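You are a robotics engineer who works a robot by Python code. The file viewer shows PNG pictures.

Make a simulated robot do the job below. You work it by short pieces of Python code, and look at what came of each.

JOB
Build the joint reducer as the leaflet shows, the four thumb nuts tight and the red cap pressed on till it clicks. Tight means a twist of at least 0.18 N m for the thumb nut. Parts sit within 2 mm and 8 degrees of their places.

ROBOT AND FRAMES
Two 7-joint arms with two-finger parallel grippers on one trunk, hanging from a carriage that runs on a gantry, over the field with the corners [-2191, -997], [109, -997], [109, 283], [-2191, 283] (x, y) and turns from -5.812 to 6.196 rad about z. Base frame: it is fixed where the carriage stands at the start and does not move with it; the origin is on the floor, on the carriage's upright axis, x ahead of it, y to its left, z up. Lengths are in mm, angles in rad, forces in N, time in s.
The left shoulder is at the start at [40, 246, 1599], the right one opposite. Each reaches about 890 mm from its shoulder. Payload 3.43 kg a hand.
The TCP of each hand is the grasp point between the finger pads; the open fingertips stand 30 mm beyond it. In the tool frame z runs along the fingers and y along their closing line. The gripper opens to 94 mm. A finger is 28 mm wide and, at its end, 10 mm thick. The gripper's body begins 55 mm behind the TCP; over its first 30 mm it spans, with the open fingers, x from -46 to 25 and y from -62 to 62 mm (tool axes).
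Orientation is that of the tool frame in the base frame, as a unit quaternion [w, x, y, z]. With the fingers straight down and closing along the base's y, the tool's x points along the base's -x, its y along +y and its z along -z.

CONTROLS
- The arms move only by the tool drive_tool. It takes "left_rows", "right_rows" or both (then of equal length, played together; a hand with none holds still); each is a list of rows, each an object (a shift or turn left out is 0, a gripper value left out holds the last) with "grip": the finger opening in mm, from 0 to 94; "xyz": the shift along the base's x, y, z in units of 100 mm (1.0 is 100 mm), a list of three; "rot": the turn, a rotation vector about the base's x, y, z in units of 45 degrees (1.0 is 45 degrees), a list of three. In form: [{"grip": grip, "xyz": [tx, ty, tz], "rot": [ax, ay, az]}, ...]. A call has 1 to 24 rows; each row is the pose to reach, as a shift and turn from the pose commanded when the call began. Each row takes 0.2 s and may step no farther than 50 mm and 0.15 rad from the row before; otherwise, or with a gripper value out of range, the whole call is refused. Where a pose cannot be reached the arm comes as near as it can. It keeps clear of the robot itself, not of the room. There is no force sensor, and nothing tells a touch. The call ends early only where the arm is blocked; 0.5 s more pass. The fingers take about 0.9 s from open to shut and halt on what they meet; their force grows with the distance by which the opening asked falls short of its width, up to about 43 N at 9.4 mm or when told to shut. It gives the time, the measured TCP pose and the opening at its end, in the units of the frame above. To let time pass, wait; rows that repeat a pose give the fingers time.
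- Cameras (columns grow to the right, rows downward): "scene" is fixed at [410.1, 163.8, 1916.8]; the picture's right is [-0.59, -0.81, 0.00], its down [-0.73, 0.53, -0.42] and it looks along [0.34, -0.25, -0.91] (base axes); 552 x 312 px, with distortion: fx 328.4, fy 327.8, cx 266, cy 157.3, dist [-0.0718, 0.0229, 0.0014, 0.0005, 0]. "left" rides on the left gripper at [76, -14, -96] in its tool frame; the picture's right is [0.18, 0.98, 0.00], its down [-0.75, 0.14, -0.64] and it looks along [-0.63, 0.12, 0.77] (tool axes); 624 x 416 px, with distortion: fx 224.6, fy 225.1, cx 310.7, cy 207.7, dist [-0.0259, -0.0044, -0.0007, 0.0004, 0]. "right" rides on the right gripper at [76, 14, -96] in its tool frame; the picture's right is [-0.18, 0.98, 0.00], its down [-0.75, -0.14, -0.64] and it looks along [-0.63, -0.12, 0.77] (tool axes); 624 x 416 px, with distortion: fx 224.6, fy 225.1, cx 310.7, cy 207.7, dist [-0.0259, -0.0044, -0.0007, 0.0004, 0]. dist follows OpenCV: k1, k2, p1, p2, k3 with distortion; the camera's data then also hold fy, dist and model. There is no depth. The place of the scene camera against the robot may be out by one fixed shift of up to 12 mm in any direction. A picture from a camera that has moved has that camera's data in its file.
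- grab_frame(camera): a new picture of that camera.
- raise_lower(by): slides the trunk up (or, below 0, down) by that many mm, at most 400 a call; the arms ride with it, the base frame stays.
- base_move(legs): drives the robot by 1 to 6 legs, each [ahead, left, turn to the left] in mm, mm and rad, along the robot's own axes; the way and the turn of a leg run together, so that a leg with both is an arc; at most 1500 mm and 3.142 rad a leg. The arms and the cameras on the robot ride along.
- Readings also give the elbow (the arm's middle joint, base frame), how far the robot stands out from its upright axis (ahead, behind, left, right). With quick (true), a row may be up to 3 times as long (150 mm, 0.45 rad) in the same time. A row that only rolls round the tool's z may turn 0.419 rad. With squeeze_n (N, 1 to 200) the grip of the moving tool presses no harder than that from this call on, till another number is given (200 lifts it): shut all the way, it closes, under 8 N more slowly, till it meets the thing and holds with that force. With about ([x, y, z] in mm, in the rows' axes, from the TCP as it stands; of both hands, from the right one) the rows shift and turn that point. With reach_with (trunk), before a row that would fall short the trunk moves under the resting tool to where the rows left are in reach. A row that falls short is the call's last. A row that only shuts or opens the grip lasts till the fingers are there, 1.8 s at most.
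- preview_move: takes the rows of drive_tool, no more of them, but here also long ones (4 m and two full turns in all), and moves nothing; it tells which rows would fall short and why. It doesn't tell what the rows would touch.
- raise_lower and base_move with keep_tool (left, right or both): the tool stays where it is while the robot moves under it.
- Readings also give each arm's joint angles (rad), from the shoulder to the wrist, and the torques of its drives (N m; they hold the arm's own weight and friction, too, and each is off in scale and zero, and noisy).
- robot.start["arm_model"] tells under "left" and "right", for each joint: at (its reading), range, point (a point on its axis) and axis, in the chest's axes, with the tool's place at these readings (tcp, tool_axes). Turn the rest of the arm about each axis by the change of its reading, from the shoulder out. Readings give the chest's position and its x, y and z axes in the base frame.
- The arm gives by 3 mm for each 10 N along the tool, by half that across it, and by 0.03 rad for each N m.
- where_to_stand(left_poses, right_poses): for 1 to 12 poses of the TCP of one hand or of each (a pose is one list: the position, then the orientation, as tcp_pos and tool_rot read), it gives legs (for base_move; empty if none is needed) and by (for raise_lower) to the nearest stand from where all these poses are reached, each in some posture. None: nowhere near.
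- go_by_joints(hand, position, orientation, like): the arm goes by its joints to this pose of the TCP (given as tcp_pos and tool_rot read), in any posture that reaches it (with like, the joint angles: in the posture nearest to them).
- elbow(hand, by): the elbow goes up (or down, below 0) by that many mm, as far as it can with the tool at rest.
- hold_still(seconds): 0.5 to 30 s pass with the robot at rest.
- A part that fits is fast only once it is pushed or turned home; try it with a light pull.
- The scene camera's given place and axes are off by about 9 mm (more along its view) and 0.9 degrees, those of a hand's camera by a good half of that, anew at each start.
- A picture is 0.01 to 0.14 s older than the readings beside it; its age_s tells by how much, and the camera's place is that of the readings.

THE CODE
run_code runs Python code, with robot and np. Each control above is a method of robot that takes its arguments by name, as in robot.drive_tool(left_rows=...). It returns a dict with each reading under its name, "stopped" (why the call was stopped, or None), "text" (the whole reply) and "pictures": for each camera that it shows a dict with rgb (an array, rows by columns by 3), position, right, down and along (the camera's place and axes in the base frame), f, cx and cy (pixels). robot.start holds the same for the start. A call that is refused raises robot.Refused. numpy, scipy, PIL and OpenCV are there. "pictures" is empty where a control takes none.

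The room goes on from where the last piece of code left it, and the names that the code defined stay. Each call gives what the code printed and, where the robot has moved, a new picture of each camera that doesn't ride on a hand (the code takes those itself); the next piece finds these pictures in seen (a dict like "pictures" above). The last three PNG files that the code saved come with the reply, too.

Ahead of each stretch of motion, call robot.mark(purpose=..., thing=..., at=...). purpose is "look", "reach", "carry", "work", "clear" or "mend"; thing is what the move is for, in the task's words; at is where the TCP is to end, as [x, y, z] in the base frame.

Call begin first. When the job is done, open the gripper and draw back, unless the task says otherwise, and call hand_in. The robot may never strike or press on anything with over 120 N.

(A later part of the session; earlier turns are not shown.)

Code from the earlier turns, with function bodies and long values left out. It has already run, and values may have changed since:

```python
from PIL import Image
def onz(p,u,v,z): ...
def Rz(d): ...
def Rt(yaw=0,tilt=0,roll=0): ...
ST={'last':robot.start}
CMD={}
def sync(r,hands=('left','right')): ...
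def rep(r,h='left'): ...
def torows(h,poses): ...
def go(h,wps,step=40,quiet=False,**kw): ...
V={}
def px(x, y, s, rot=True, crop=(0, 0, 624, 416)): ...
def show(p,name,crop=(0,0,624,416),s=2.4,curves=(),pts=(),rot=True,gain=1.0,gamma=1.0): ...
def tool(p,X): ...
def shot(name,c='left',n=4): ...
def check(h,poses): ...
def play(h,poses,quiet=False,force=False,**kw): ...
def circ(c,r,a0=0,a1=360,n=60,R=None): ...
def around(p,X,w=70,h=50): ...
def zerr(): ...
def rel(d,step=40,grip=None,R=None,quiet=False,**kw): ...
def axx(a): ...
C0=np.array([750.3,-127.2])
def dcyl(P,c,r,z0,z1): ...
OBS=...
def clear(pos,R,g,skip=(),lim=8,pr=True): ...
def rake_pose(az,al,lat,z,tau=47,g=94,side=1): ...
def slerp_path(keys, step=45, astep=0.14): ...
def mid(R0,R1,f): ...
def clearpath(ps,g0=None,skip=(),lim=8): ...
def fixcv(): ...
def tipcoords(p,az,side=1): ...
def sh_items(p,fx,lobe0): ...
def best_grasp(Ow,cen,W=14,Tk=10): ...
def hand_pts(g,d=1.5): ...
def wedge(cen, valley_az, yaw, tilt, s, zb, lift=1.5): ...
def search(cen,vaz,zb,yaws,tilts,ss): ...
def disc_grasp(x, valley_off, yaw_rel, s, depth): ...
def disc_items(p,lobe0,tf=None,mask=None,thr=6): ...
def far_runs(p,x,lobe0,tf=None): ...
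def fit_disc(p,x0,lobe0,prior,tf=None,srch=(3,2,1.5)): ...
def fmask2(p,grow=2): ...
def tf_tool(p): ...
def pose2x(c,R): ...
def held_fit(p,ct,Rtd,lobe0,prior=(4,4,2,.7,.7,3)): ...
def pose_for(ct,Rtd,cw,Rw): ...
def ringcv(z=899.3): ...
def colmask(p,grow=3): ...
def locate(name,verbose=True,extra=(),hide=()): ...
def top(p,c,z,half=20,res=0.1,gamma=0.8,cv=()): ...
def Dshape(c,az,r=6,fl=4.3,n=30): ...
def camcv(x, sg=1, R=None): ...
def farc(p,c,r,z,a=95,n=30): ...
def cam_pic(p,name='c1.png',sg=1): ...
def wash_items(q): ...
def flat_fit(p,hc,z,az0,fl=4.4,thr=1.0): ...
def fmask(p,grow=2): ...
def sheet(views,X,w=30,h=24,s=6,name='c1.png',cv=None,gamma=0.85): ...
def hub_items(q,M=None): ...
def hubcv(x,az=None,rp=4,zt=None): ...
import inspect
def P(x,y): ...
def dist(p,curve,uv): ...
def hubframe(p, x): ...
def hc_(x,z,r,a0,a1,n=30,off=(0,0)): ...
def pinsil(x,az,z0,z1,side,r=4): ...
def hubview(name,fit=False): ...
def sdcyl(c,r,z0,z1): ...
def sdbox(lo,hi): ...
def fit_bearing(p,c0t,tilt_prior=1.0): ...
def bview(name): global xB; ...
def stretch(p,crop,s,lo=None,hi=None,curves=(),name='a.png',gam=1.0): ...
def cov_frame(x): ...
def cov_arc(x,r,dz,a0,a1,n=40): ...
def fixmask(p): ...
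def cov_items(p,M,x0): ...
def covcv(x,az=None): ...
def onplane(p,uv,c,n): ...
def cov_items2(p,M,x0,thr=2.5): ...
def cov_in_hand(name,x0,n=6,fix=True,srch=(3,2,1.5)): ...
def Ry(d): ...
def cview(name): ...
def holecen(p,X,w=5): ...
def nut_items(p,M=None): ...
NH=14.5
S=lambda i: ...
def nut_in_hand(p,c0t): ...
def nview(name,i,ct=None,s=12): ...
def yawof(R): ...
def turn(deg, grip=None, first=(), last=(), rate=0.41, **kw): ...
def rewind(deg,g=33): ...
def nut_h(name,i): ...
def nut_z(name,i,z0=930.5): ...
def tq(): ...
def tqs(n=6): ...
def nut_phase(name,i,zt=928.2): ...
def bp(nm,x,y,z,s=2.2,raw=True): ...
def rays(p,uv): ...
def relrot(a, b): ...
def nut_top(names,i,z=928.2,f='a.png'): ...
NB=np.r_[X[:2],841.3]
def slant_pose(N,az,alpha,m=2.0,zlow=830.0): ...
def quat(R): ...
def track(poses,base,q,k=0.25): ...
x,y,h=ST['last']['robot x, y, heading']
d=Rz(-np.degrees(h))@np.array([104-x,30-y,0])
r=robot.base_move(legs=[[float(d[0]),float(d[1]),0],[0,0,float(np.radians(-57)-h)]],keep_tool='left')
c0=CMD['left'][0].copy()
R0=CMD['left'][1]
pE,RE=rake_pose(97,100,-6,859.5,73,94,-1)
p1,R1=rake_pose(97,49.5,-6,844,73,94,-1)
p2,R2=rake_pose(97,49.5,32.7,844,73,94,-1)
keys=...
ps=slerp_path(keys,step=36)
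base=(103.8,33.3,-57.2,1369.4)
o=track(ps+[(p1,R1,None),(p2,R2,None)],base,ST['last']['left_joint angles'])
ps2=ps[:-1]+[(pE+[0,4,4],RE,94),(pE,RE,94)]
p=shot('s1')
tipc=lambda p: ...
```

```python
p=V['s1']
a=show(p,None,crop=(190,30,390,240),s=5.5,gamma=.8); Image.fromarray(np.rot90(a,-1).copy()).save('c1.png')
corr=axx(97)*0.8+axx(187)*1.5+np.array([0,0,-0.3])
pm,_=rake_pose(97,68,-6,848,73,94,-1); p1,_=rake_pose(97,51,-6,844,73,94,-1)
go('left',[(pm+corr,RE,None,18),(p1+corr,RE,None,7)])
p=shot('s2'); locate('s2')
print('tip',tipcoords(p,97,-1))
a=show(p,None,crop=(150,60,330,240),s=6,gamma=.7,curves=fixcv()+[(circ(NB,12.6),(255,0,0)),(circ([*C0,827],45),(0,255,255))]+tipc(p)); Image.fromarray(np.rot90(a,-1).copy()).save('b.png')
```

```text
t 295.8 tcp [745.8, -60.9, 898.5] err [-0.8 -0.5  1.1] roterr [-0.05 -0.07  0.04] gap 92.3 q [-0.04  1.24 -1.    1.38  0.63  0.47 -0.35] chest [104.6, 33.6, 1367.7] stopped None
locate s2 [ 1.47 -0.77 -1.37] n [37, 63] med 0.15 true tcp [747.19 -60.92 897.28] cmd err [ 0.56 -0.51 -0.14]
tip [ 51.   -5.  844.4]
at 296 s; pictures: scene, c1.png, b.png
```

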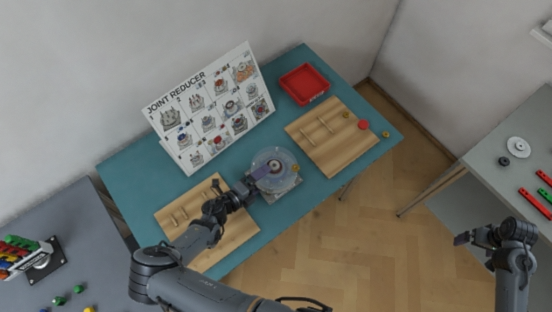

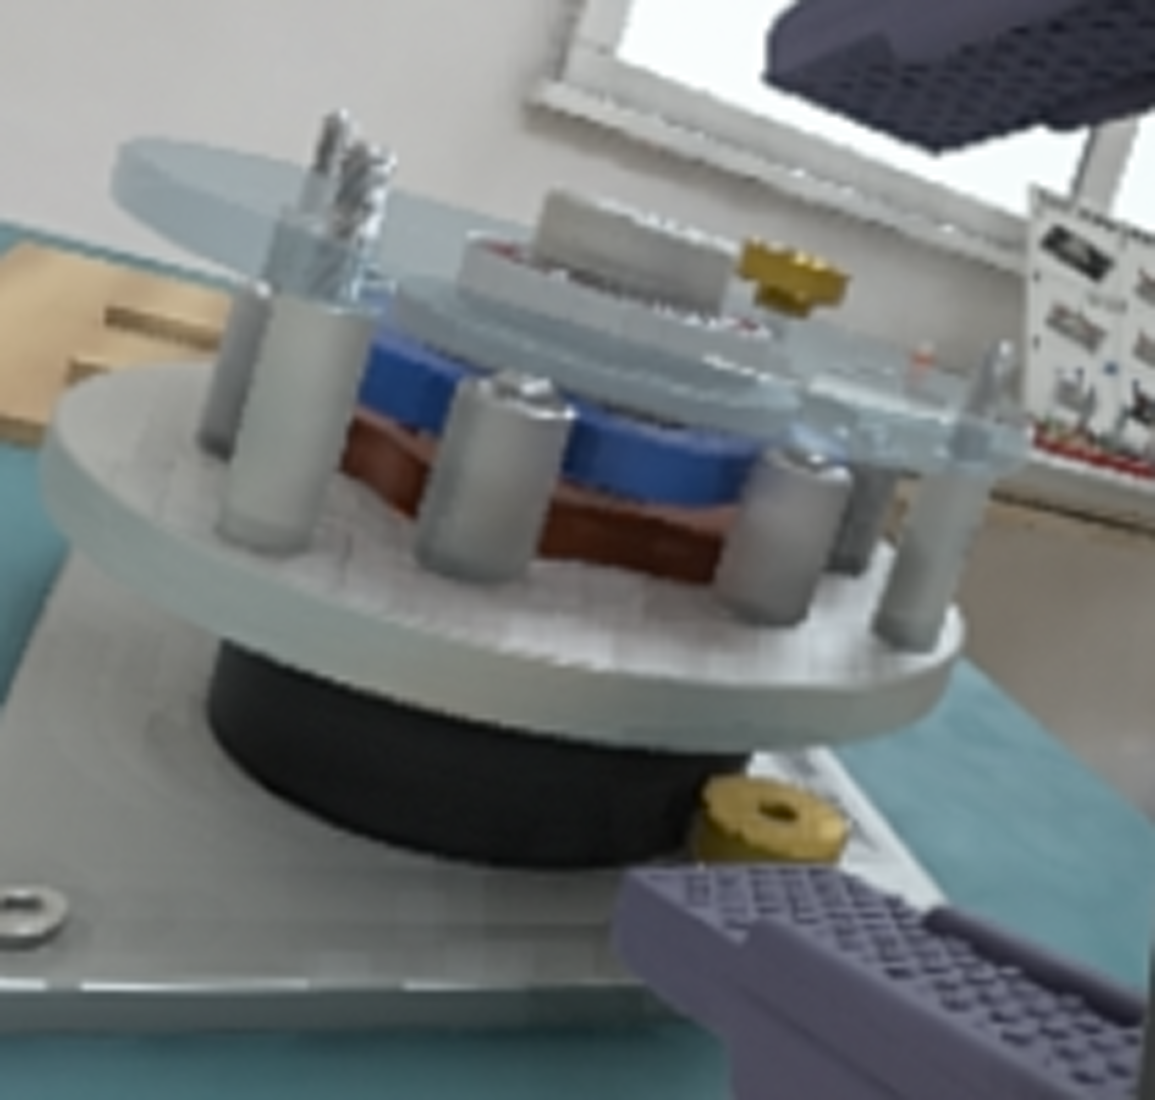

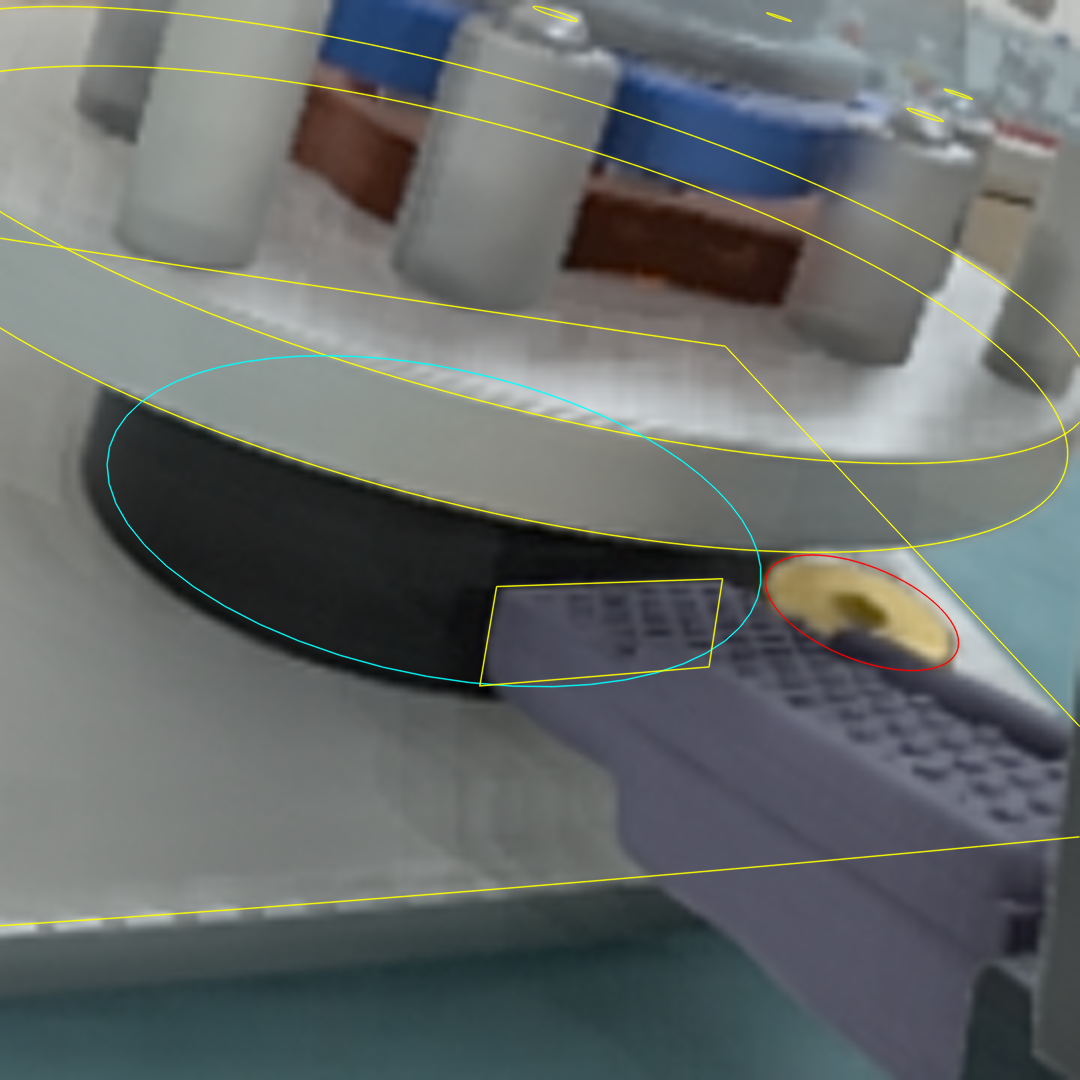

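```python
robot.mark(purpose='work',thing='thumb nut under the plate',at=[709.0,-66.0,895.0])
c0=CMD['left'][0].copy(); u=axx(97); v=axx(187)
go('left',[(c0-1.3*u+5*v+[0,0,-2.2],RE,None,6),(c0-1.5*u+23*v+[0,0,-2.2],RE,None,4.5)])
def rake_view(name):
    p=shot(name); locate(name); print('tip',tipcoords(p,97,-1))
    t=tipcoords(p,97,-1); g=np.r_[C0,841.3]+54.2*u+max(t[1]+26.7,29.4)*v
    try:
        X=onz(p,*holecen(p,g,6),841.0); d=X[:2]-C0; print('nut',np.round(X,1),'rel',np.round(d,1),'along,lat',round(d@u[:2],1),round(d@v[:2],1),'r',round(np.hypot(*d),1))
    except Exception as e: X=g; print(e)
    a=show(p,None,crop=(170,110,310,250),s=7,gamma=.7,curves=fixcv()+[(circ([*X[:2],841.3],12.6),(255,0,0))]+tipc(p)); Image.fromarray(np.rot90(a,-1).copy()).save('b.png')
    return X
X=rake_view('s3')
```

```text
t 297.4 tcp [725.2, -66.5, 897.6] err [ 1.2 -1.8  2.4] roterr [-0.05 -0.07  0.04] gap 92.2 q [-0.05  1.25 -1.    1.44  0.64  0.43 -0.39] chest [104.7, 33.5, 1367.7] stopped None
locate s3 [ 0.97  0.2  -2.06] n [33, 54] med 0.13 true tcp [725.89 -65.61 894.78] cmd err [ 1.91 -0.92 -0.44]
tip [ 48.8  16.6 841.9]
nut [704.8 -72.4 841. ] rel [-45.5  54.8] along,lat 60.0 38.5 r 71.2
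at 298 s; pictures: scene, b.png
```

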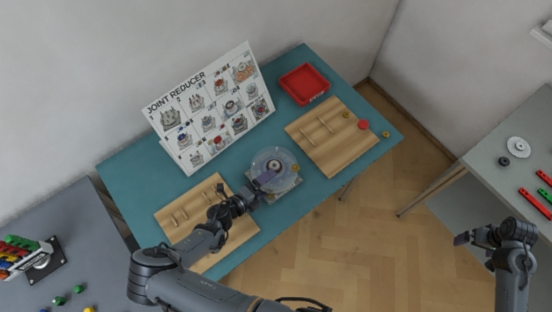

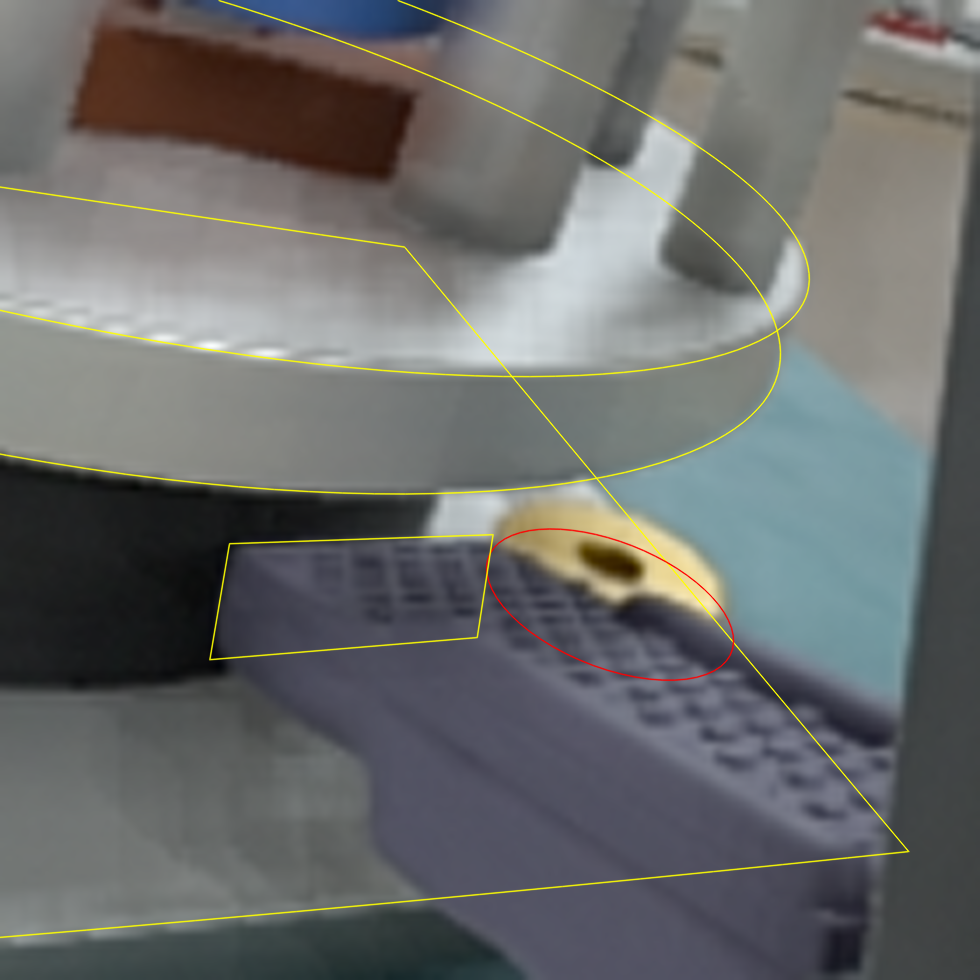

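```python
def nut_rot(name,xr,yr,crop=(170,110,310,250),s=7):
    p=V[name]; H=int((crop[3]-crop[1])*s); X=onz(p,*px(yr,H-1-xr,s,True,crop),841.0); d=X[:2]-C0
    print('nut',np.round(X,1),'rel',np.round(d,1),'along,lat',round(d@u[:2],1),round(d@v[:2],1),'r',round(np.hypot(*d),1)); return X
X=nut_rot('s3',611,562)
```

```text
nut [700.9 -79.5 841. ] rel [-49.4  47.7] along,lat 53.4 43.2 r 68.7
at 298 s; pictures: none, as the robot has not moved
```

```python
c0=CMD['left'][0].copy()
go('left',[(c0+14*v,RE,None,4.7),(c0+17.2*v,RE,None,3.3)])
p=shot('s4'); locate('s4'); print('tip',tipcoords(p,97,-1))
a=show(p,None,crop=(170,110,310,250),s=7,gamma=.7,curves=fixcv()+[(circ(np.r_[C0,841.3]+53*u+(tipcoords(p,97,-1)[1]+26.6)*v,12.6),(255,0,0))]+tipc(p)); Image.fromarray(np.rot90(a,-1).copy()).save('b.png')
```

```text
t 298.7 tcp [707.3, -68.5, 895.5] err [ 0.4 -1.7  0.3] roterr [-0.05 -0.07  0.04] gap 92.5 q [-0.07  1.25 -1.01  1.49  0.65  0.39 -0.42] chest [104.6, 33.5, 1367.7] stopped None
locate s4 [ 1.28  0.69 -0.49] n [16, 46] med 0.12 true tcp [708.47 -67.38 894.99] cmd err [ 1.55 -0.59 -0.22]
tip [ 49.3  34.2 842. ]
at 299 s; pictures: scene, b.png
```

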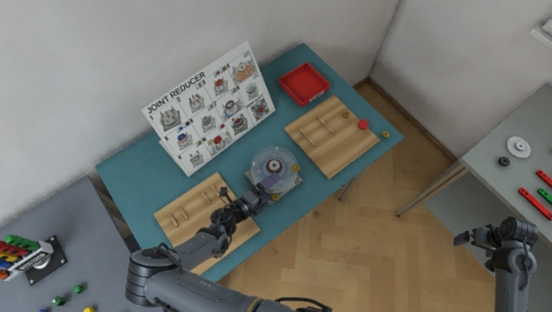

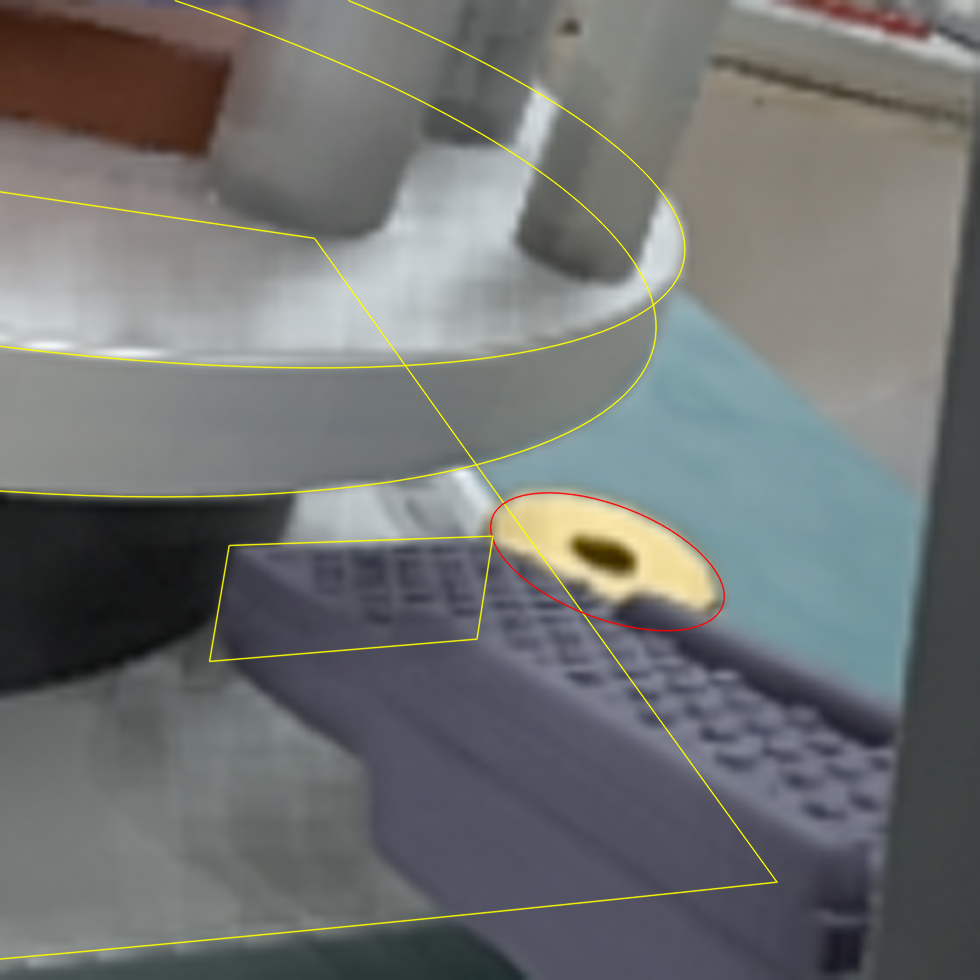

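```python
X=nut_rot('s4',604,555); NB=np.r_[X[:2],841.3]
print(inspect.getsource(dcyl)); 
import linecache
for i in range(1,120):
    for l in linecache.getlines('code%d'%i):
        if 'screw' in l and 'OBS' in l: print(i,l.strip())
OBS['pedestal']=sdcyl(C0,47,820,864)
HP={g:hand_pts(g,1.5) for g in (25,33)}
def minclear(pos,R,gs=(25,33)):
    best=(99,None,None)
    for g in gs:
        for nm,P in HP[g].items():
            W=np.array(pos)+P@R.T
            for k in ('table','square','plate','post2','screw2','cover','boss','boardL','pedestal'):
                d=OBS[k](W).min()
                if d<best[0]: best=(round(float(d),1),nm,k)
    return best
out=[]
for az in (135,146,155,163,170):
  for tilt in (12,16,20,25,30):
    for xt in (-6,-8,-10):
        R=Rt(az-180,tilt); zt=29.6-6*np.cos(np.radians(tilt))
        pos=NB-R@np.array([xt,0.35,zt]); out.append((minclear(pos,R),az,tilt,xt))
out.sort(key=lambda o:-o[0][0])
for o in out[:14]: print(o)
```

```text
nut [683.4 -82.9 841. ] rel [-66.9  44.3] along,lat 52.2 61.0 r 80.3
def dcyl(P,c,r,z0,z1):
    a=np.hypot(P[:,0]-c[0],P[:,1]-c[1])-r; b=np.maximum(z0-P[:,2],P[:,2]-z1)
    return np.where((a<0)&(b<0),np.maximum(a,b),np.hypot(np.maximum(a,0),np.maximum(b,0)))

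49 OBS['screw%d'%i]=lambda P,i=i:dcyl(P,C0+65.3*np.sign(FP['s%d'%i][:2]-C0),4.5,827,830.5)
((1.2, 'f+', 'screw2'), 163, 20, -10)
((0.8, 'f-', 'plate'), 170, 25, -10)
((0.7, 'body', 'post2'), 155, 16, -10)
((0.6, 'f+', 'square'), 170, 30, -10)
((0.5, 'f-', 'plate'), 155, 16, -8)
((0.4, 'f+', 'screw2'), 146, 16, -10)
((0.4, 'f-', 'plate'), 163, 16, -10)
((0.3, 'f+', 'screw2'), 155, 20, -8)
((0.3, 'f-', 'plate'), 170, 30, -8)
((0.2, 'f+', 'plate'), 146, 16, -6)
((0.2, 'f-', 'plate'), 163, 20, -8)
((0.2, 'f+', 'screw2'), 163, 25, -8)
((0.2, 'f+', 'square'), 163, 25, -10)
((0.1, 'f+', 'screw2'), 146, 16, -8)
at 299 s; pictures: none, as the robot has not moved
```

```python
HP={g:hand_pts(g,2) for g in (25,33)}
def padlen(pos,R,N,m=1.5):
    z=np.linspace(N[2]-7.5,N[2]-.3,25); T=(np.c_[np.full(25,N[0]),np.full(25,N[1]),z]-pos)@R
    return 7.2*np.mean((np.abs(T[:,0])<14-m)&(T[:,2]<29.6-m*.3))
out=[]
for az in (130,138,146,154,162,170):
  for alpha in (20,24,28,34,42,55,65,72,80):
    R=Rt(az,-(90-alpha))
    for xt in (-12,-9,-6,-3,0,3,6,9,12):
      for zt in (24,26,28):
        pos=NB-[0,0,3]-R@np.array([xt,0.35,zt]); L=padlen(pos,R,NB)
        if L>=5: 
            # quick test on fingers only
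            W=pos+np.vstack([HP[33]['f+'][::3],HP[33]['f-'][::3]])@R.T
            if min(OBS[k](W).min() for k in ('square','plate','screw2'))>1.5: out.append((minclear(pos,R),az,alpha,xt,zt,round(L,1)))
out.sort(key=lambda o:-o[0][0])
for o in out[:25]: print(o)
```

```text
((2.9, 'f-', 'screw2'), 138, 28, -6, 28, np.float64(5.2))
((2.7, 'f-', 'plate'), 130, 24, -6, 28, np.float64(5.5))
((2.5, 'f-', 'screw2'), 138, 24, -6, 28, np.float64(5.5))
((2.4, 'f-', 'square'), 130, 24, -6, 26, np.float64(7.2))
((2.4, 'f-', 'square'), 138, 24, -6, 26, np.float64(7.2))
((2.4, 'f-', 'square'), 138, 28, -6, 26, np.float64(7.2))
((2.1, 'f+', 'plate'), 146, 20, -9, 24, np.float64(6.3))
((2.1, 'f+', 'plate'), 146, 20, -9, 26, np.float64(6.3))
((2.1, 'f-', 'plate'), 146, 20, -9, 28, np.float64(6.0))
((1.9, 'f-', 'plate'), 130, 28, -6, 28, np.float64(5.2))
((1.9, 'f-', 'screw2'), 146, 28, -6, 26, np.float64(7.2))
((1.8, 'f-', 'screw2'), 146, 28, -6, 28, np.float64(5.2))
((1.8, 'f-', 'screw2'), 146, 34, -6, 26, np.float64(7.2))
((1.7, 'f-', 'screw2'), 154, 80, 12, 26, np.float64(5.8))
((1.6, 'body', 'boardL'), 130, 20, -6, 28, np.float64(6.0))
((1.6, 'f-', 'square'), 130, 24, -6, 24, np.float64(7.2))
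((1.6, 'body', 'boardL'), 138, 20, -6, 28, np.float64(6.0))
((1.6, 'f-', 'square'), 138, 24, -6, 24, np.float64(7.2))
((1.6, 'f-', 'plate'), 146, 24, -9, 26, np.float64(6.3))
((1.6, 'f+', 'plate'), 146, 24, -9, 28, np.float64(5.5))
((1.6, 'f-', 'screw2'), 146, 24, -6, 24, np.float64(7.2))
((1.5, 'f-', 'screw2'), 146, 20, -6, 26, np.float64(7.2))
((1.5, 'f-', 'screw2'), 146, 20, -6, 28, np.float64(6.0))
((1.5, 'f+', 'plate'), 146, 24, -9, 24, np.float64(6.3))
((1.5, 'f-', 'screw2'), 146, 24, -6, 26, np.float64(7.2))
at 299 s; pictures: none, as the robot has not moved
```

```python
c0=CMD['left'][0].copy()
go('left',[(c0+2.5*v,RE,None,3)])
c0=CMD['left'][0].copy(); back=-RE[:,2]
robot.mark(purpose='clear',thing='thumb nut under the plate',at=[float(a) for a in c0+52*back-6*v])
go('left',[(c0-5*v+[0,0,2],RE,None,6),(c0-6*v+46*back+[0,0,2],RE,None,24),(c0-6*v+52*back+[0,0,2],RE,None,6)])
p=shot('s5'); locate('s5'); print('tip',tipcoords(p,97,-1))
g=NB+2.5*v
X=onz(p,*holecen(p,g,4),841.0); d=X[:2]-C0; print(np.round(X,1),np.round(d,1),np.hypot(*d))
a=show(p,None,crop=(170,110,310,250),s=7,gamma=.7,curves=fixcv()+[(circ([*X[:2],841.3],12.6),(255,0,0)),(circ([*(C0+[-65.3,65.3]),830.5],4.5),(0,255,255))]+tipc(p)); Image.fromarray(np.rot90(a,-1).copy()).save('b.png')
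```

```text
t 299.4 tcp [704.7, -68.1, 897.0] err [ 0.3 -1.   1.8] roterr [-0.05 -0.07  0.04] gap 92.4 q [-0.07  1.25 -1.01  1.5   0.66  0.39 -0.42] chest [104.6, 33.5, 1367.7] stopped None
t 300.5 tcp [703.7, -17.0, 913.6] err [-0.6  0.   1.2] roterr [ 0.11 -0.06  0.04] gap 92.3 q [-0.2   1.35 -1.02  1.54  0.81  0.41 -0.35] chest [104.7, 33.5, 1367.7] stopped None
locate s5 [ 1.32 -1.59 -1.46] n [35, 55] med 0.2 true tcp [705.71 -18.05 912.12] cmd err [ 1.38 -1.04 -0.3 ]
tip [ 98.7  30.9 859.2]
[681.4 -83.  841. ] [-68.9  44.2] 81.86005548933426
at 301 s; pictures: scene, b.png
```

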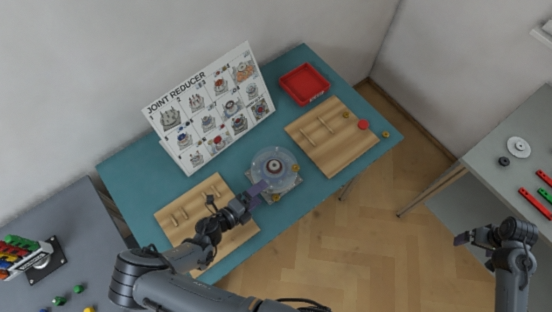

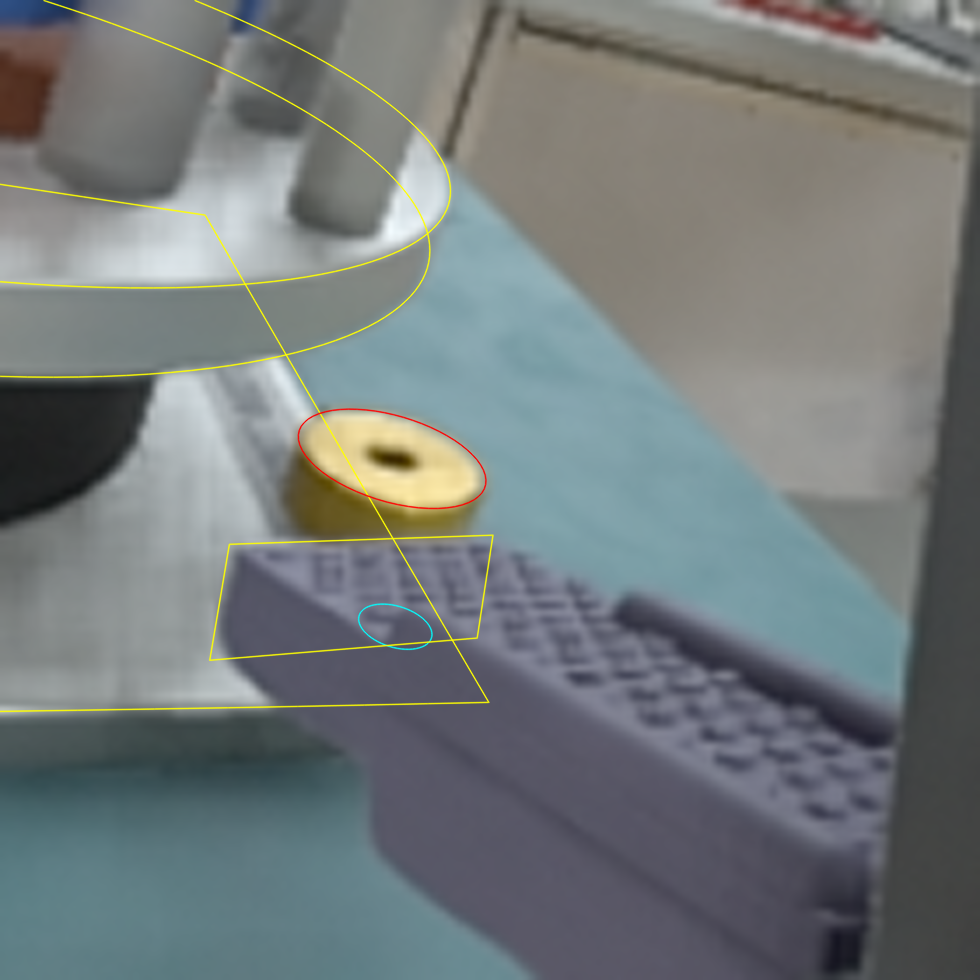

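```python
NB=np.array([681.6,-82.7,841.4])
out=[]
HP={g:hand_pts(g,1.5) for g in (25,33)}
for az in (141,147,153):
  for tl in (3,5,7,9,12):
    R=Rt(az,-tl)
    for xt in (10.5,11.5,12.5):
        pos=NB-R@np.array([xt,0.35,24.6]); out.append((minclear(pos,R),az,tl,xt))
out.sort(key=lambda o:-o[0][0])
for o in out[:14]: print(o)
R=Rt(147,-6); clear(NB-R@np.array([11.5,0.35,24.6]),R,33,lim=12)
```

```text
((4.2, 'f+', 'plate'), 147, 5, 12.5)
((3.9, 'f-', 'screw2'), 147, 7, 11.5)
((3.8, 'f-', 'screw2'), 147, 7, 12.5)
((3.7, 'f+', 'plate'), 153, 7, 12.5)
((3.7, 'f-', 'screw2'), 153, 9, 12.5)
((3.6, 'f-', 'screw2'), 141, 7, 12.5)
((3.4, 'f-', 'screw2'), 147, 9, 10.5)
((3.4, 'f-', 'screw2'), 147, 9, 12.5)
((3.4, 'f+', 'plate'), 153, 9, 11.5)
((3.3, 'f-', 'screw2'), 147, 9, 11.5)
((3.2, 'f+', 'plate'), 147, 5, 11.5)
((3.1, 'f-', 'screw2'), 141, 9, 12.5)
((3.1, 'f-', 'screw2'), 153, 12, 10.5)
((3.0, 'f-', 'screw2'), 141, 9, 11.5)
[670.  -74.8 864.7] 33 [(4.1, 'f-', 'screw2'), (4.3, 'f+', 'plate'), (4.4, 'f-', 'plate'), (6.2, 'body', 'post2'), (6.7, 'f-', 'square'), (7.5, 'body', 'cover'), (8.3, 'f+', 'cover'), (8.3, 'f-', 'post2'), (8.4, 'f-', 'cover'), (9.2, 'f+', 'square')]
at 301 s; pictures: none, as the robot has not moved
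```

```python
RB=Rt(147,-6); ctNB=np.array([11.3,0.35,24.5]); gB=NB-RB@ctNB
OBS['nutB']=sdcyl(NB[:2],13,827,841.5)
c0=CMD['left'][0].copy(); R0=CMD['left'][1]
preB=gB-22*RB[:,2]+3*axx(147)
keys=[(c0,R0,94),(np.array([690,5,932.]),mid(R0,RB,.25),80),(np.array([662,-25,935.]),mid(R0,RB,.7),45),(preB+8*axx(147)+[0,0,22],mid(R0,RB,.97),33),(preB+[0,0,4],RB,33)]
ps=slerp_path(keys,step=30)+[(preB,RB,33)]
for q in ps: print(np.round(q[0]),q[2],end=' ')
print(); clearpath(ps,94,lim=12); print(check('left',ps+[(gB,RB,None)]))
```

```text
[699.  -5. 922.] 89.2 [694.   3. 930.] 83.8 [688.   5. 932.] 77.8 [681.   2. 933.] 70.5 [674.  -4. 934.] 62.4 [668. -12. 935.] 54.4 [663. -21. 935.] 47.4 [661. -31. 934.] 42.1 [660. -46. 927.] 37.2 [659. -63. 915.] 33.4 [666. -72. 890.] 33.0 [666. -72. 886.] 33 
10 [666. -72. 890.] 33.0 [(7.6, 'f+', 'plate'), (7.7, 'f-', 'plate'), (10.6, 'f+', 'cover')]
11 [666. -72. 886.] 33 [(8.0, 'f+', 'plate'), (8.1, 'f-', 'plate'), (11.1, 'f+', 'cover')]
True
at 301 s; pictures: scene
```

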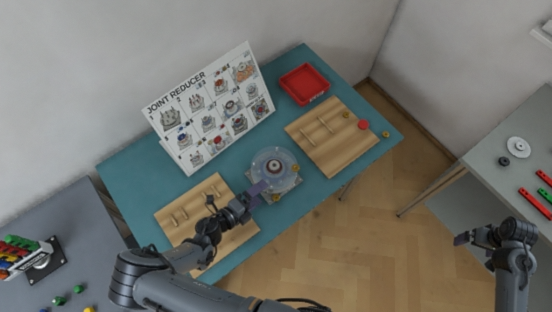

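```python
worst=min(min([o[0] for o in clear(q[0],q[1],94,lim=30,pr=False)]+[30]) for q in ps[:9]); print(worst)
assert worst>8
robot.mark(purpose='reach',thing='thumb nut',at=[float(a) for a in gB])
play('left',ps)
p=shot('s6'); locate('s6')
print('nut in tool',p['Rt'].T@(NB-p['tt']))
show(p,'a.png',s=2.2,curves=fixcv()+[(circ(NB,12.6),(255,0,0))])
```

```text
24.1
t 303.4 tcp [665.7, -72.0, 886.1] err [-0.1  0.  -0.4] roterr [ 0.02  0.13 -0.06] gap 32.9 q [ 0.32  1.08 -0.65  1.73 -1.27 -0.57 -0.86] chest [104.7, 33.5, 1367.7] stopped None
locate s6 [ 1.07 -0.5  -0.24] n [75, 0] med 0.14 true tcp [666.52 -72.2  886.31] cmd err [ 0.75 -0.19 -0.16]
nut in tool [13.62403803  0.51579409 46.56358378]
at 303 s; pictures: scene, a.png
```

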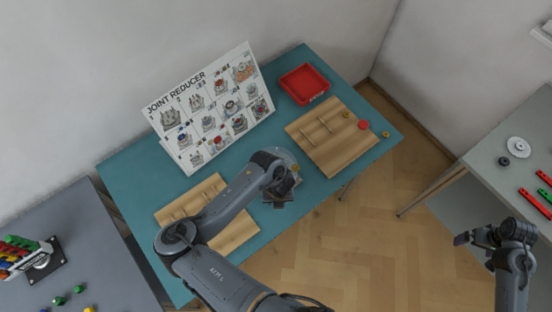

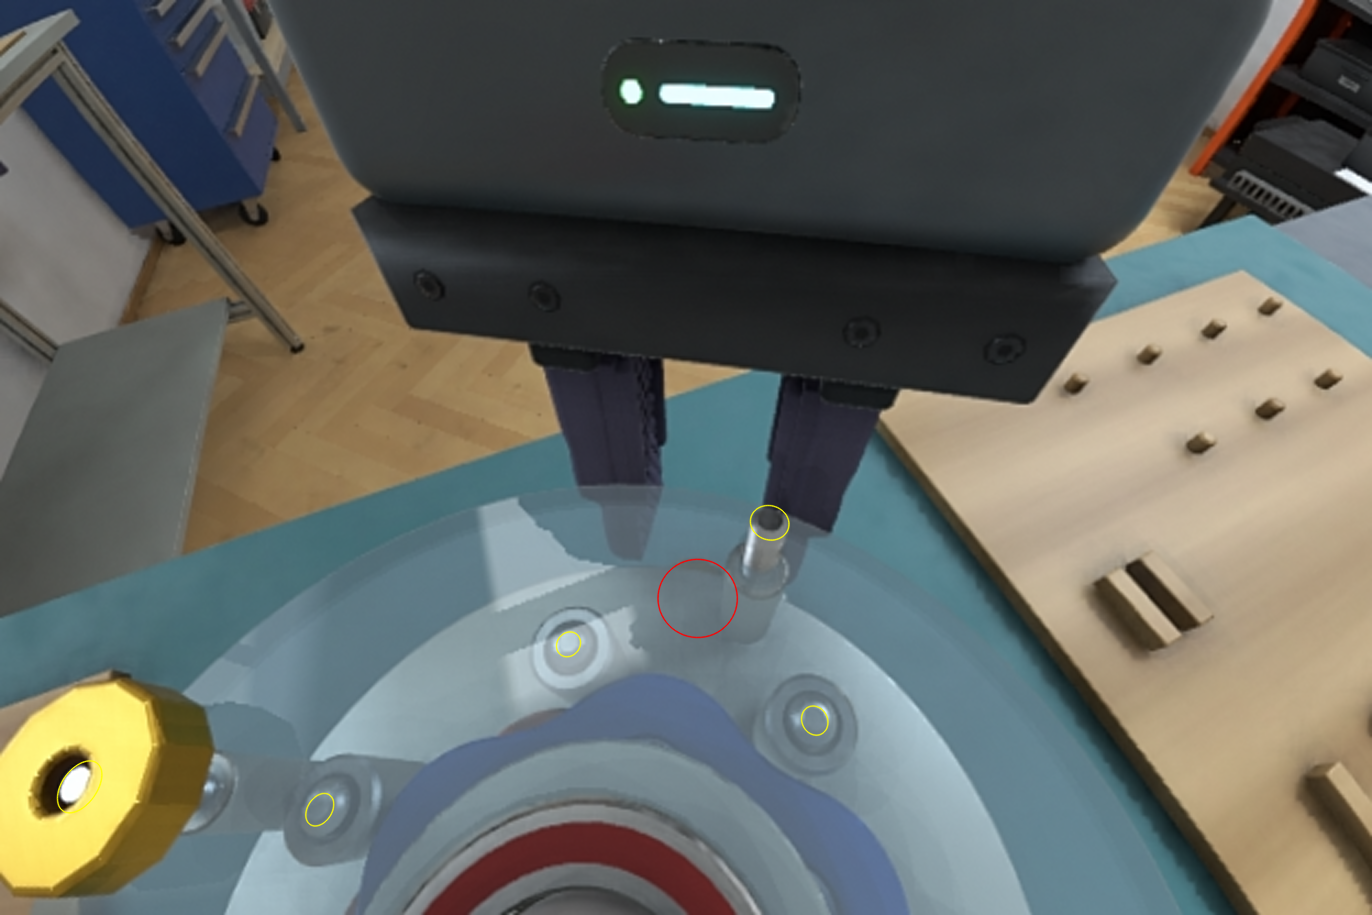

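```python
c0=CMD['left'][0].copy()
d=RB@np.array([2.0,0.15,22.0])
go('left',[(c0+d*0.8,RB,None,9),(c0+d,RB,None,5)])
p=shot('s7'); locate('s7')
print('nut in tool',p['Rt'].T@(NB-p['tt'])); clear(p['tt'],p['Rt'],33,lim=8,skip=('nutB',))
show(p,'a.png',s=2.2,curves=fixcv()+[(circ(NB,12.6),(255,0,0))])
```

```text
t 304.2 tcp [667.6, -75.8, 864.4] err [-1.7 -1.3 -0.4] roterr [ 0.02  0.13 -0.06] gap 32.9 q [ 0.32  1.05 -0.67  1.66 -1.21 -0.58 -0.92] chest [104.6, 33.5, 1367.7] stopped None
locate s7 [ 0.83 -0.43  0.96] n [74, 0] med 0.09 true tcp [669.6  -75.35 865.42] cmd err [ 0.31 -0.89  0.63]
nut in tool [11.52719409 -0.41520533 25.33842882]
[669.6 -75.4 865.4] 33 [(4.3, 'f-', 'plate'), (4.5, 'f+', 'plate'), (4.9, 'f-', 'screw2'), (6.1, 'body', 'post2'), (7.4, 'f-', 'square')]
at 304 s; pictures: scene, a.png
```

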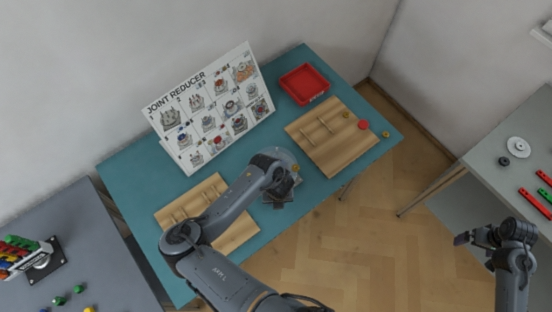

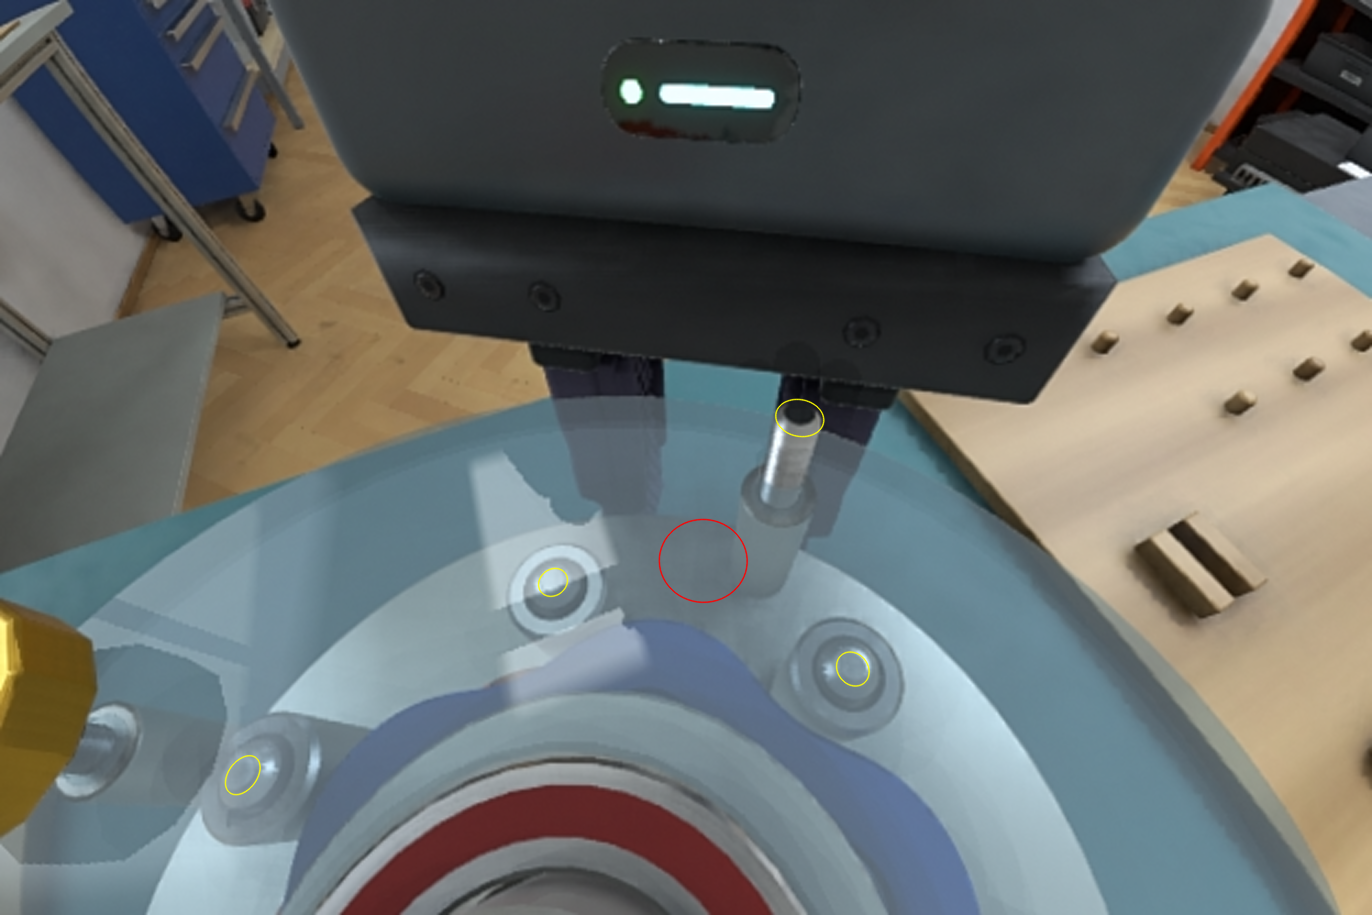

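```python
c0=CMD['left'][0]+RB@np.array([1.0,-0.7,1.0])
go('left',[(c0,None,None),(c0,None,0)],squeeze_n=20)
p=shot('s8'); locate('s8')
ctNB=p['Rt'].T@(NB-p['tt']); print('nut in tool',ctNB); clear(p['tt'],p['Rt'],25,lim=8,skip=('nutB',))
```

```text
t 305.7 tcp [671.0, -75.5, 864.0] err [ 0.4 -1.   0.1] roterr [ 0.02  0.13 -0.06] gap 24.7 q [ 0.32  1.05 -0.67  1.66 -1.21 -0.58 -0.93] chest [104.7, 33.5, 1367.7] stopped None
locate s8 [ 1.21 -0.18 -0.74] n [77, 0] med 0.1 true tcp [671.33 -74.86 864.01] cmd err [ 0.74 -0.38  0.11]
nut in tool [10.4814289   0.94641434 23.81933446]
[671.3 -74.9 864. ] 25 [(2.5, 'f+', 'plate'), (2.8, 'f-', 'plate'), (3.3, 'f-', 'screw2'), (5.0, 'body', 'post2'), (5.9, 'f-', 'square'), (6.4, 'f+', 'cover'), (6.5, 'body', 'cover'), (6.7, 'f-', 'cover'), (7.1, 'f-', 'post2')]
at 306 s; pictures: scene
```

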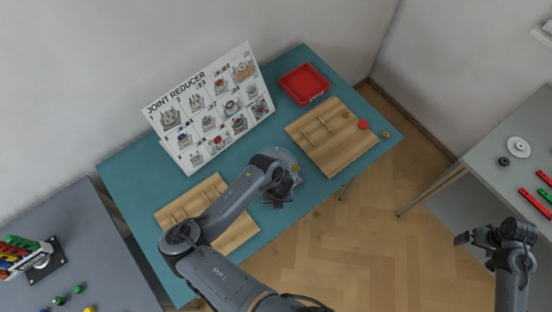

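```python
c0=CMD['left'][0].copy(); w=axx(147)
hovB=np.r_[S(2),926.1+4+NH]-RB@np.array([10.5,0.35,23.8])-np.array([0.7,-0.4,0])
keys=[(c0+1.5*w+[0,0,4],RB,None),(c0+17*w+[0,0,9],RB,None),(c0+22*w+[0,0,40],RB,None),(c0+20*w+[0,0,92],RB,None),(hovB+14*w+[0,0,7],RB,None),(hovB+[0,0,3],RB,None)]
ps=[keys[0]]+slerp_path(keys,step=17)+[(hovB,RB,None)]
NP=np.vstack([circ([0,0,z],r,n=24) for z,r in ((0,13),(-8,13),(-14.5,6.5))])
for q in ps:
    W=q[0]+q[1]@np.array([10.5,0.35,23.8])+NP; d=sorted((round(float(f(W).min()),1),k) for k,f in OBS.items() if k!='nutB'); print(np.round(q[0]),d[:2])
robot.mark(purpose='carry',thing='thumb nut',at=[float(hovB[0]),float(hovB[1]),956.0])
play('left',ps)
ctN2=np.array([10.5,0.35,23.8])
def nview2(name,i,ct,s=9):
    p=shot(name,n=4); c=tool(p,ct); locate(name,hide=[circ(c,16),circ(c-[0,0,15],16)])
    c=tool(p,ct); print('nut top',np.round(c,2),'axis-stud',np.round(c[:2]-S(i),2),'bottom-tip',round(c[2]-NH-926.1,2),'zerr',round(zerr(),1))
    cr=around(p,c-[0,0,8],36,40)
    cv=[circ(c,12.5),circ(c,3),(circ(c-[0,0,7.8],12.5),(255,128,0)),(circ([*S(i),926.1],2),(0,255,0)),(circ([*S(i),914],3),(0,255,0)),(circ([*S(i),906],6),(0,255,0))]
    a=show(p,None,crop=cr,s=s,gamma=.8); b_=show(p,None,crop=cr,s=s,gamma=.8,curves=cv)
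    Image.fromarray(np.hstack([a,b_])).save('b.png')
    return p
p=nview2('s9',2,ctN2)
```

```text
[669. -74. 868.] [(3.8, 'square'), (7.2, 'screw2')]
[656. -65. 873.] [(8.8, 'square'), (11.1, 'screw2')]
[653. -63. 888.] [(12.6, 'plate'), (21.3, 'post2')]
[652. -62. 905.] [(13.6, 'plate'), (20.6, 'post2')]
[652. -63. 921.] [(14.8, 'cover'), (20.4, 'post2')]
[653. -63. 938.] [(12.4, 'cover'), (19.9, 'post2')]
[654. -64. 954.] [(14.5, 'cover'), (21.9, 'post2')]
[662. -63. 967.] [(17.0, 'post2'), (19.1, 'cover')]
[677. -63. 974.] [(12.5, 'post2'), (22.5, 'cover')]
[690. -71. 970.] [(7.3, 'post2'), (18.6, 'cover')]
[690. -71. 967.] [(4.7, 'post2'), (15.6, 'cover')]
t 308.3 tcp [689.2, -72.2, 967.6] err [-0.9 -1.6  0.4] roterr [ 0.02  0.13 -0.06] gap 24.7 q [ 0.69  1.26 -0.94  1.84 -1.34 -0.37 -0.7 ] chest [102.7, 34.8, 1368.1] stopped None
locate s9 [ 0.6  -0.25  0.08] n [100, 0] med 0.15 true tcp [690.95 -71.34 967.62] cmd err [ 0.87 -0.73  0.45]
nut top [701.56 -78.69 945.03] axis-stud [ 0.12 -0.35] bottom-tip 4.43 zerr 0.4
at 308 s; pictures: scene, b.png
```

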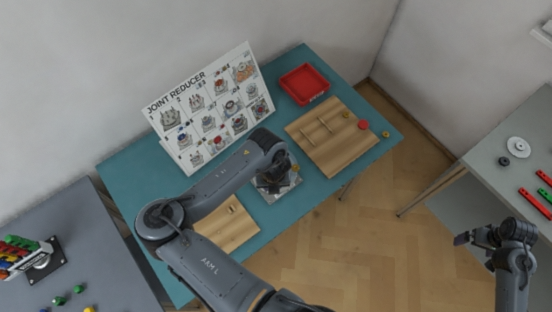

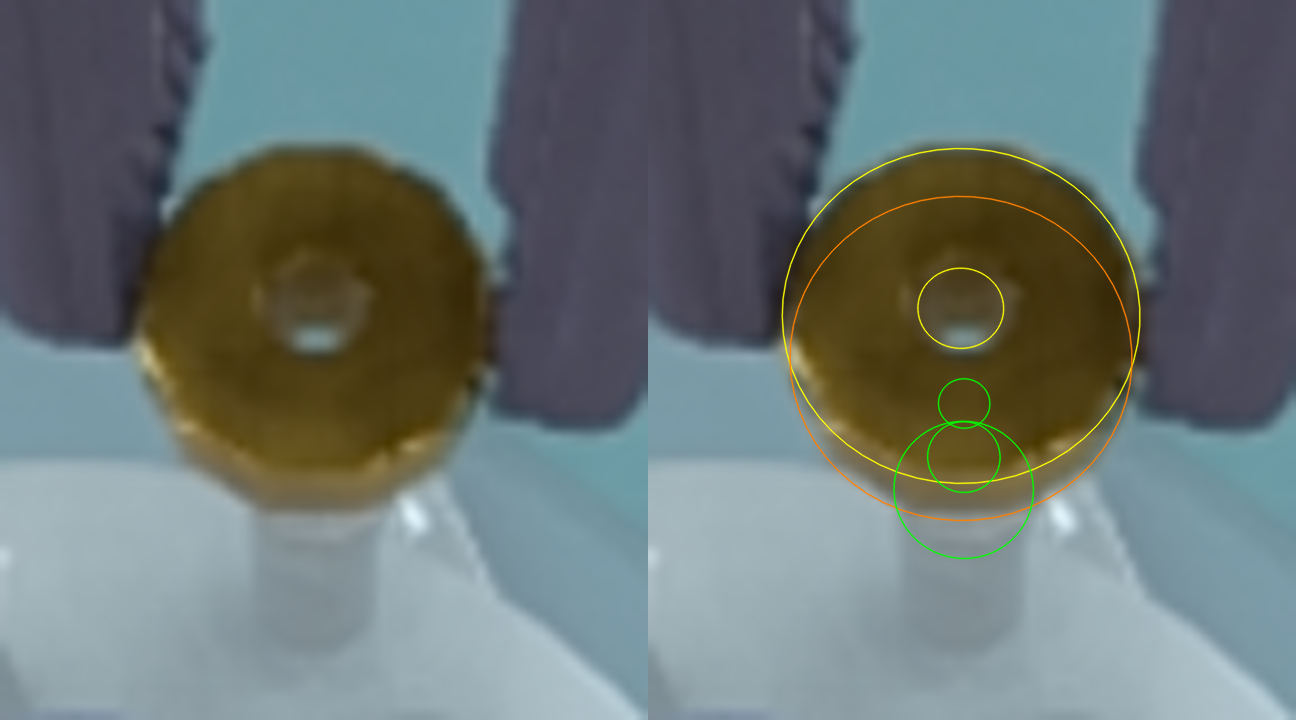

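```python
ctN2=np.array([10.1,0.2,23.8])
rel([0.4,0.3,-7],step=3.5,quiet=True); print(zerr())
if zerr()<3: rel([0,0,-8],step=3)
p=nview2('s10',2,ctN2); print(nut_z('s10',2,932))
```

```text
-1.4720722454545694
t 310.0 tcp [689.5, -71.0, 955.7] err [-1.  -0.7  3.5] roterr [ 0.02  0.13 -0.06] gap 24.7 q [ 0.67  1.25 -0.95  1.82 -1.31 -0.38 -0.72] chest [103.0, 34.9, 1368.3] stopped None
locate s10 [ 1.63 -0.48  0.26] n [90, 0] med 0.16 true tcp [691.55 -71.75 956.15] cmd err [ 1.07 -1.45  3.98]
nut top [701.91 -78.77 933.52] axis-stud [ 0.47 -0.43] bottom-tip -7.08 zerr 3.5
[932.43   7.16 928.85]
at 310 s; pictures: scene, b.png
```

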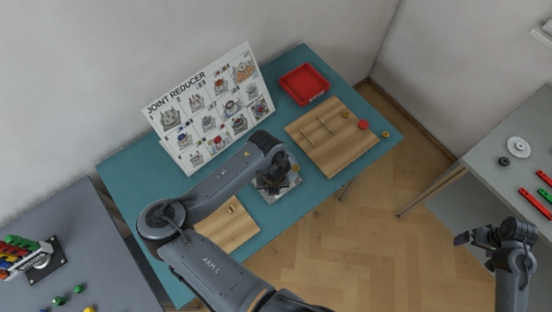

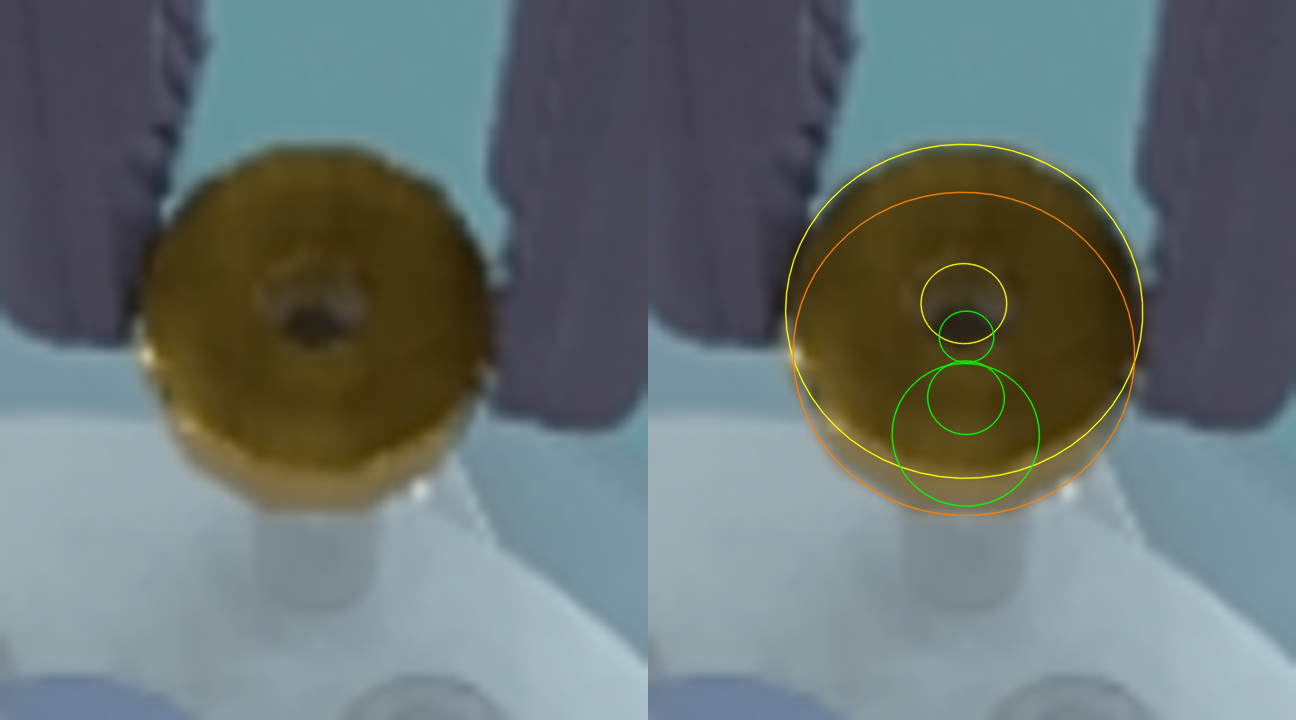

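```python
pos,R=CMD['left']
cen=np.r_[S(2),952.0]-np.array([1.0,-1.0,0])
def plan_rew(y1):
    first=[(pos+[0,0,3],R,None),(pos+[0,0,3],R,34),(cen,Rt(147,0),34)]
    return turn(y1-147,first=first)
for y1 in (335,345,355,365):
    ps=plan_rew(y1); print(y1,len(ps),robot.preview_move(left_rows=torows('left',ps))['text'][:300])
print(ST['last']['left joints allow a turn about the tool\'s z of'] if 'left joints allow a turn about the tool\'s z of' in ST['last'] else [k for k in ST['last']])
```

```text
335 12 every row is in reach
345 12 every row is in reach
355 12 every row is in reach
365 13 every row is in reach
[2.269, -3.665]
at 310 s; pictures: scene
```

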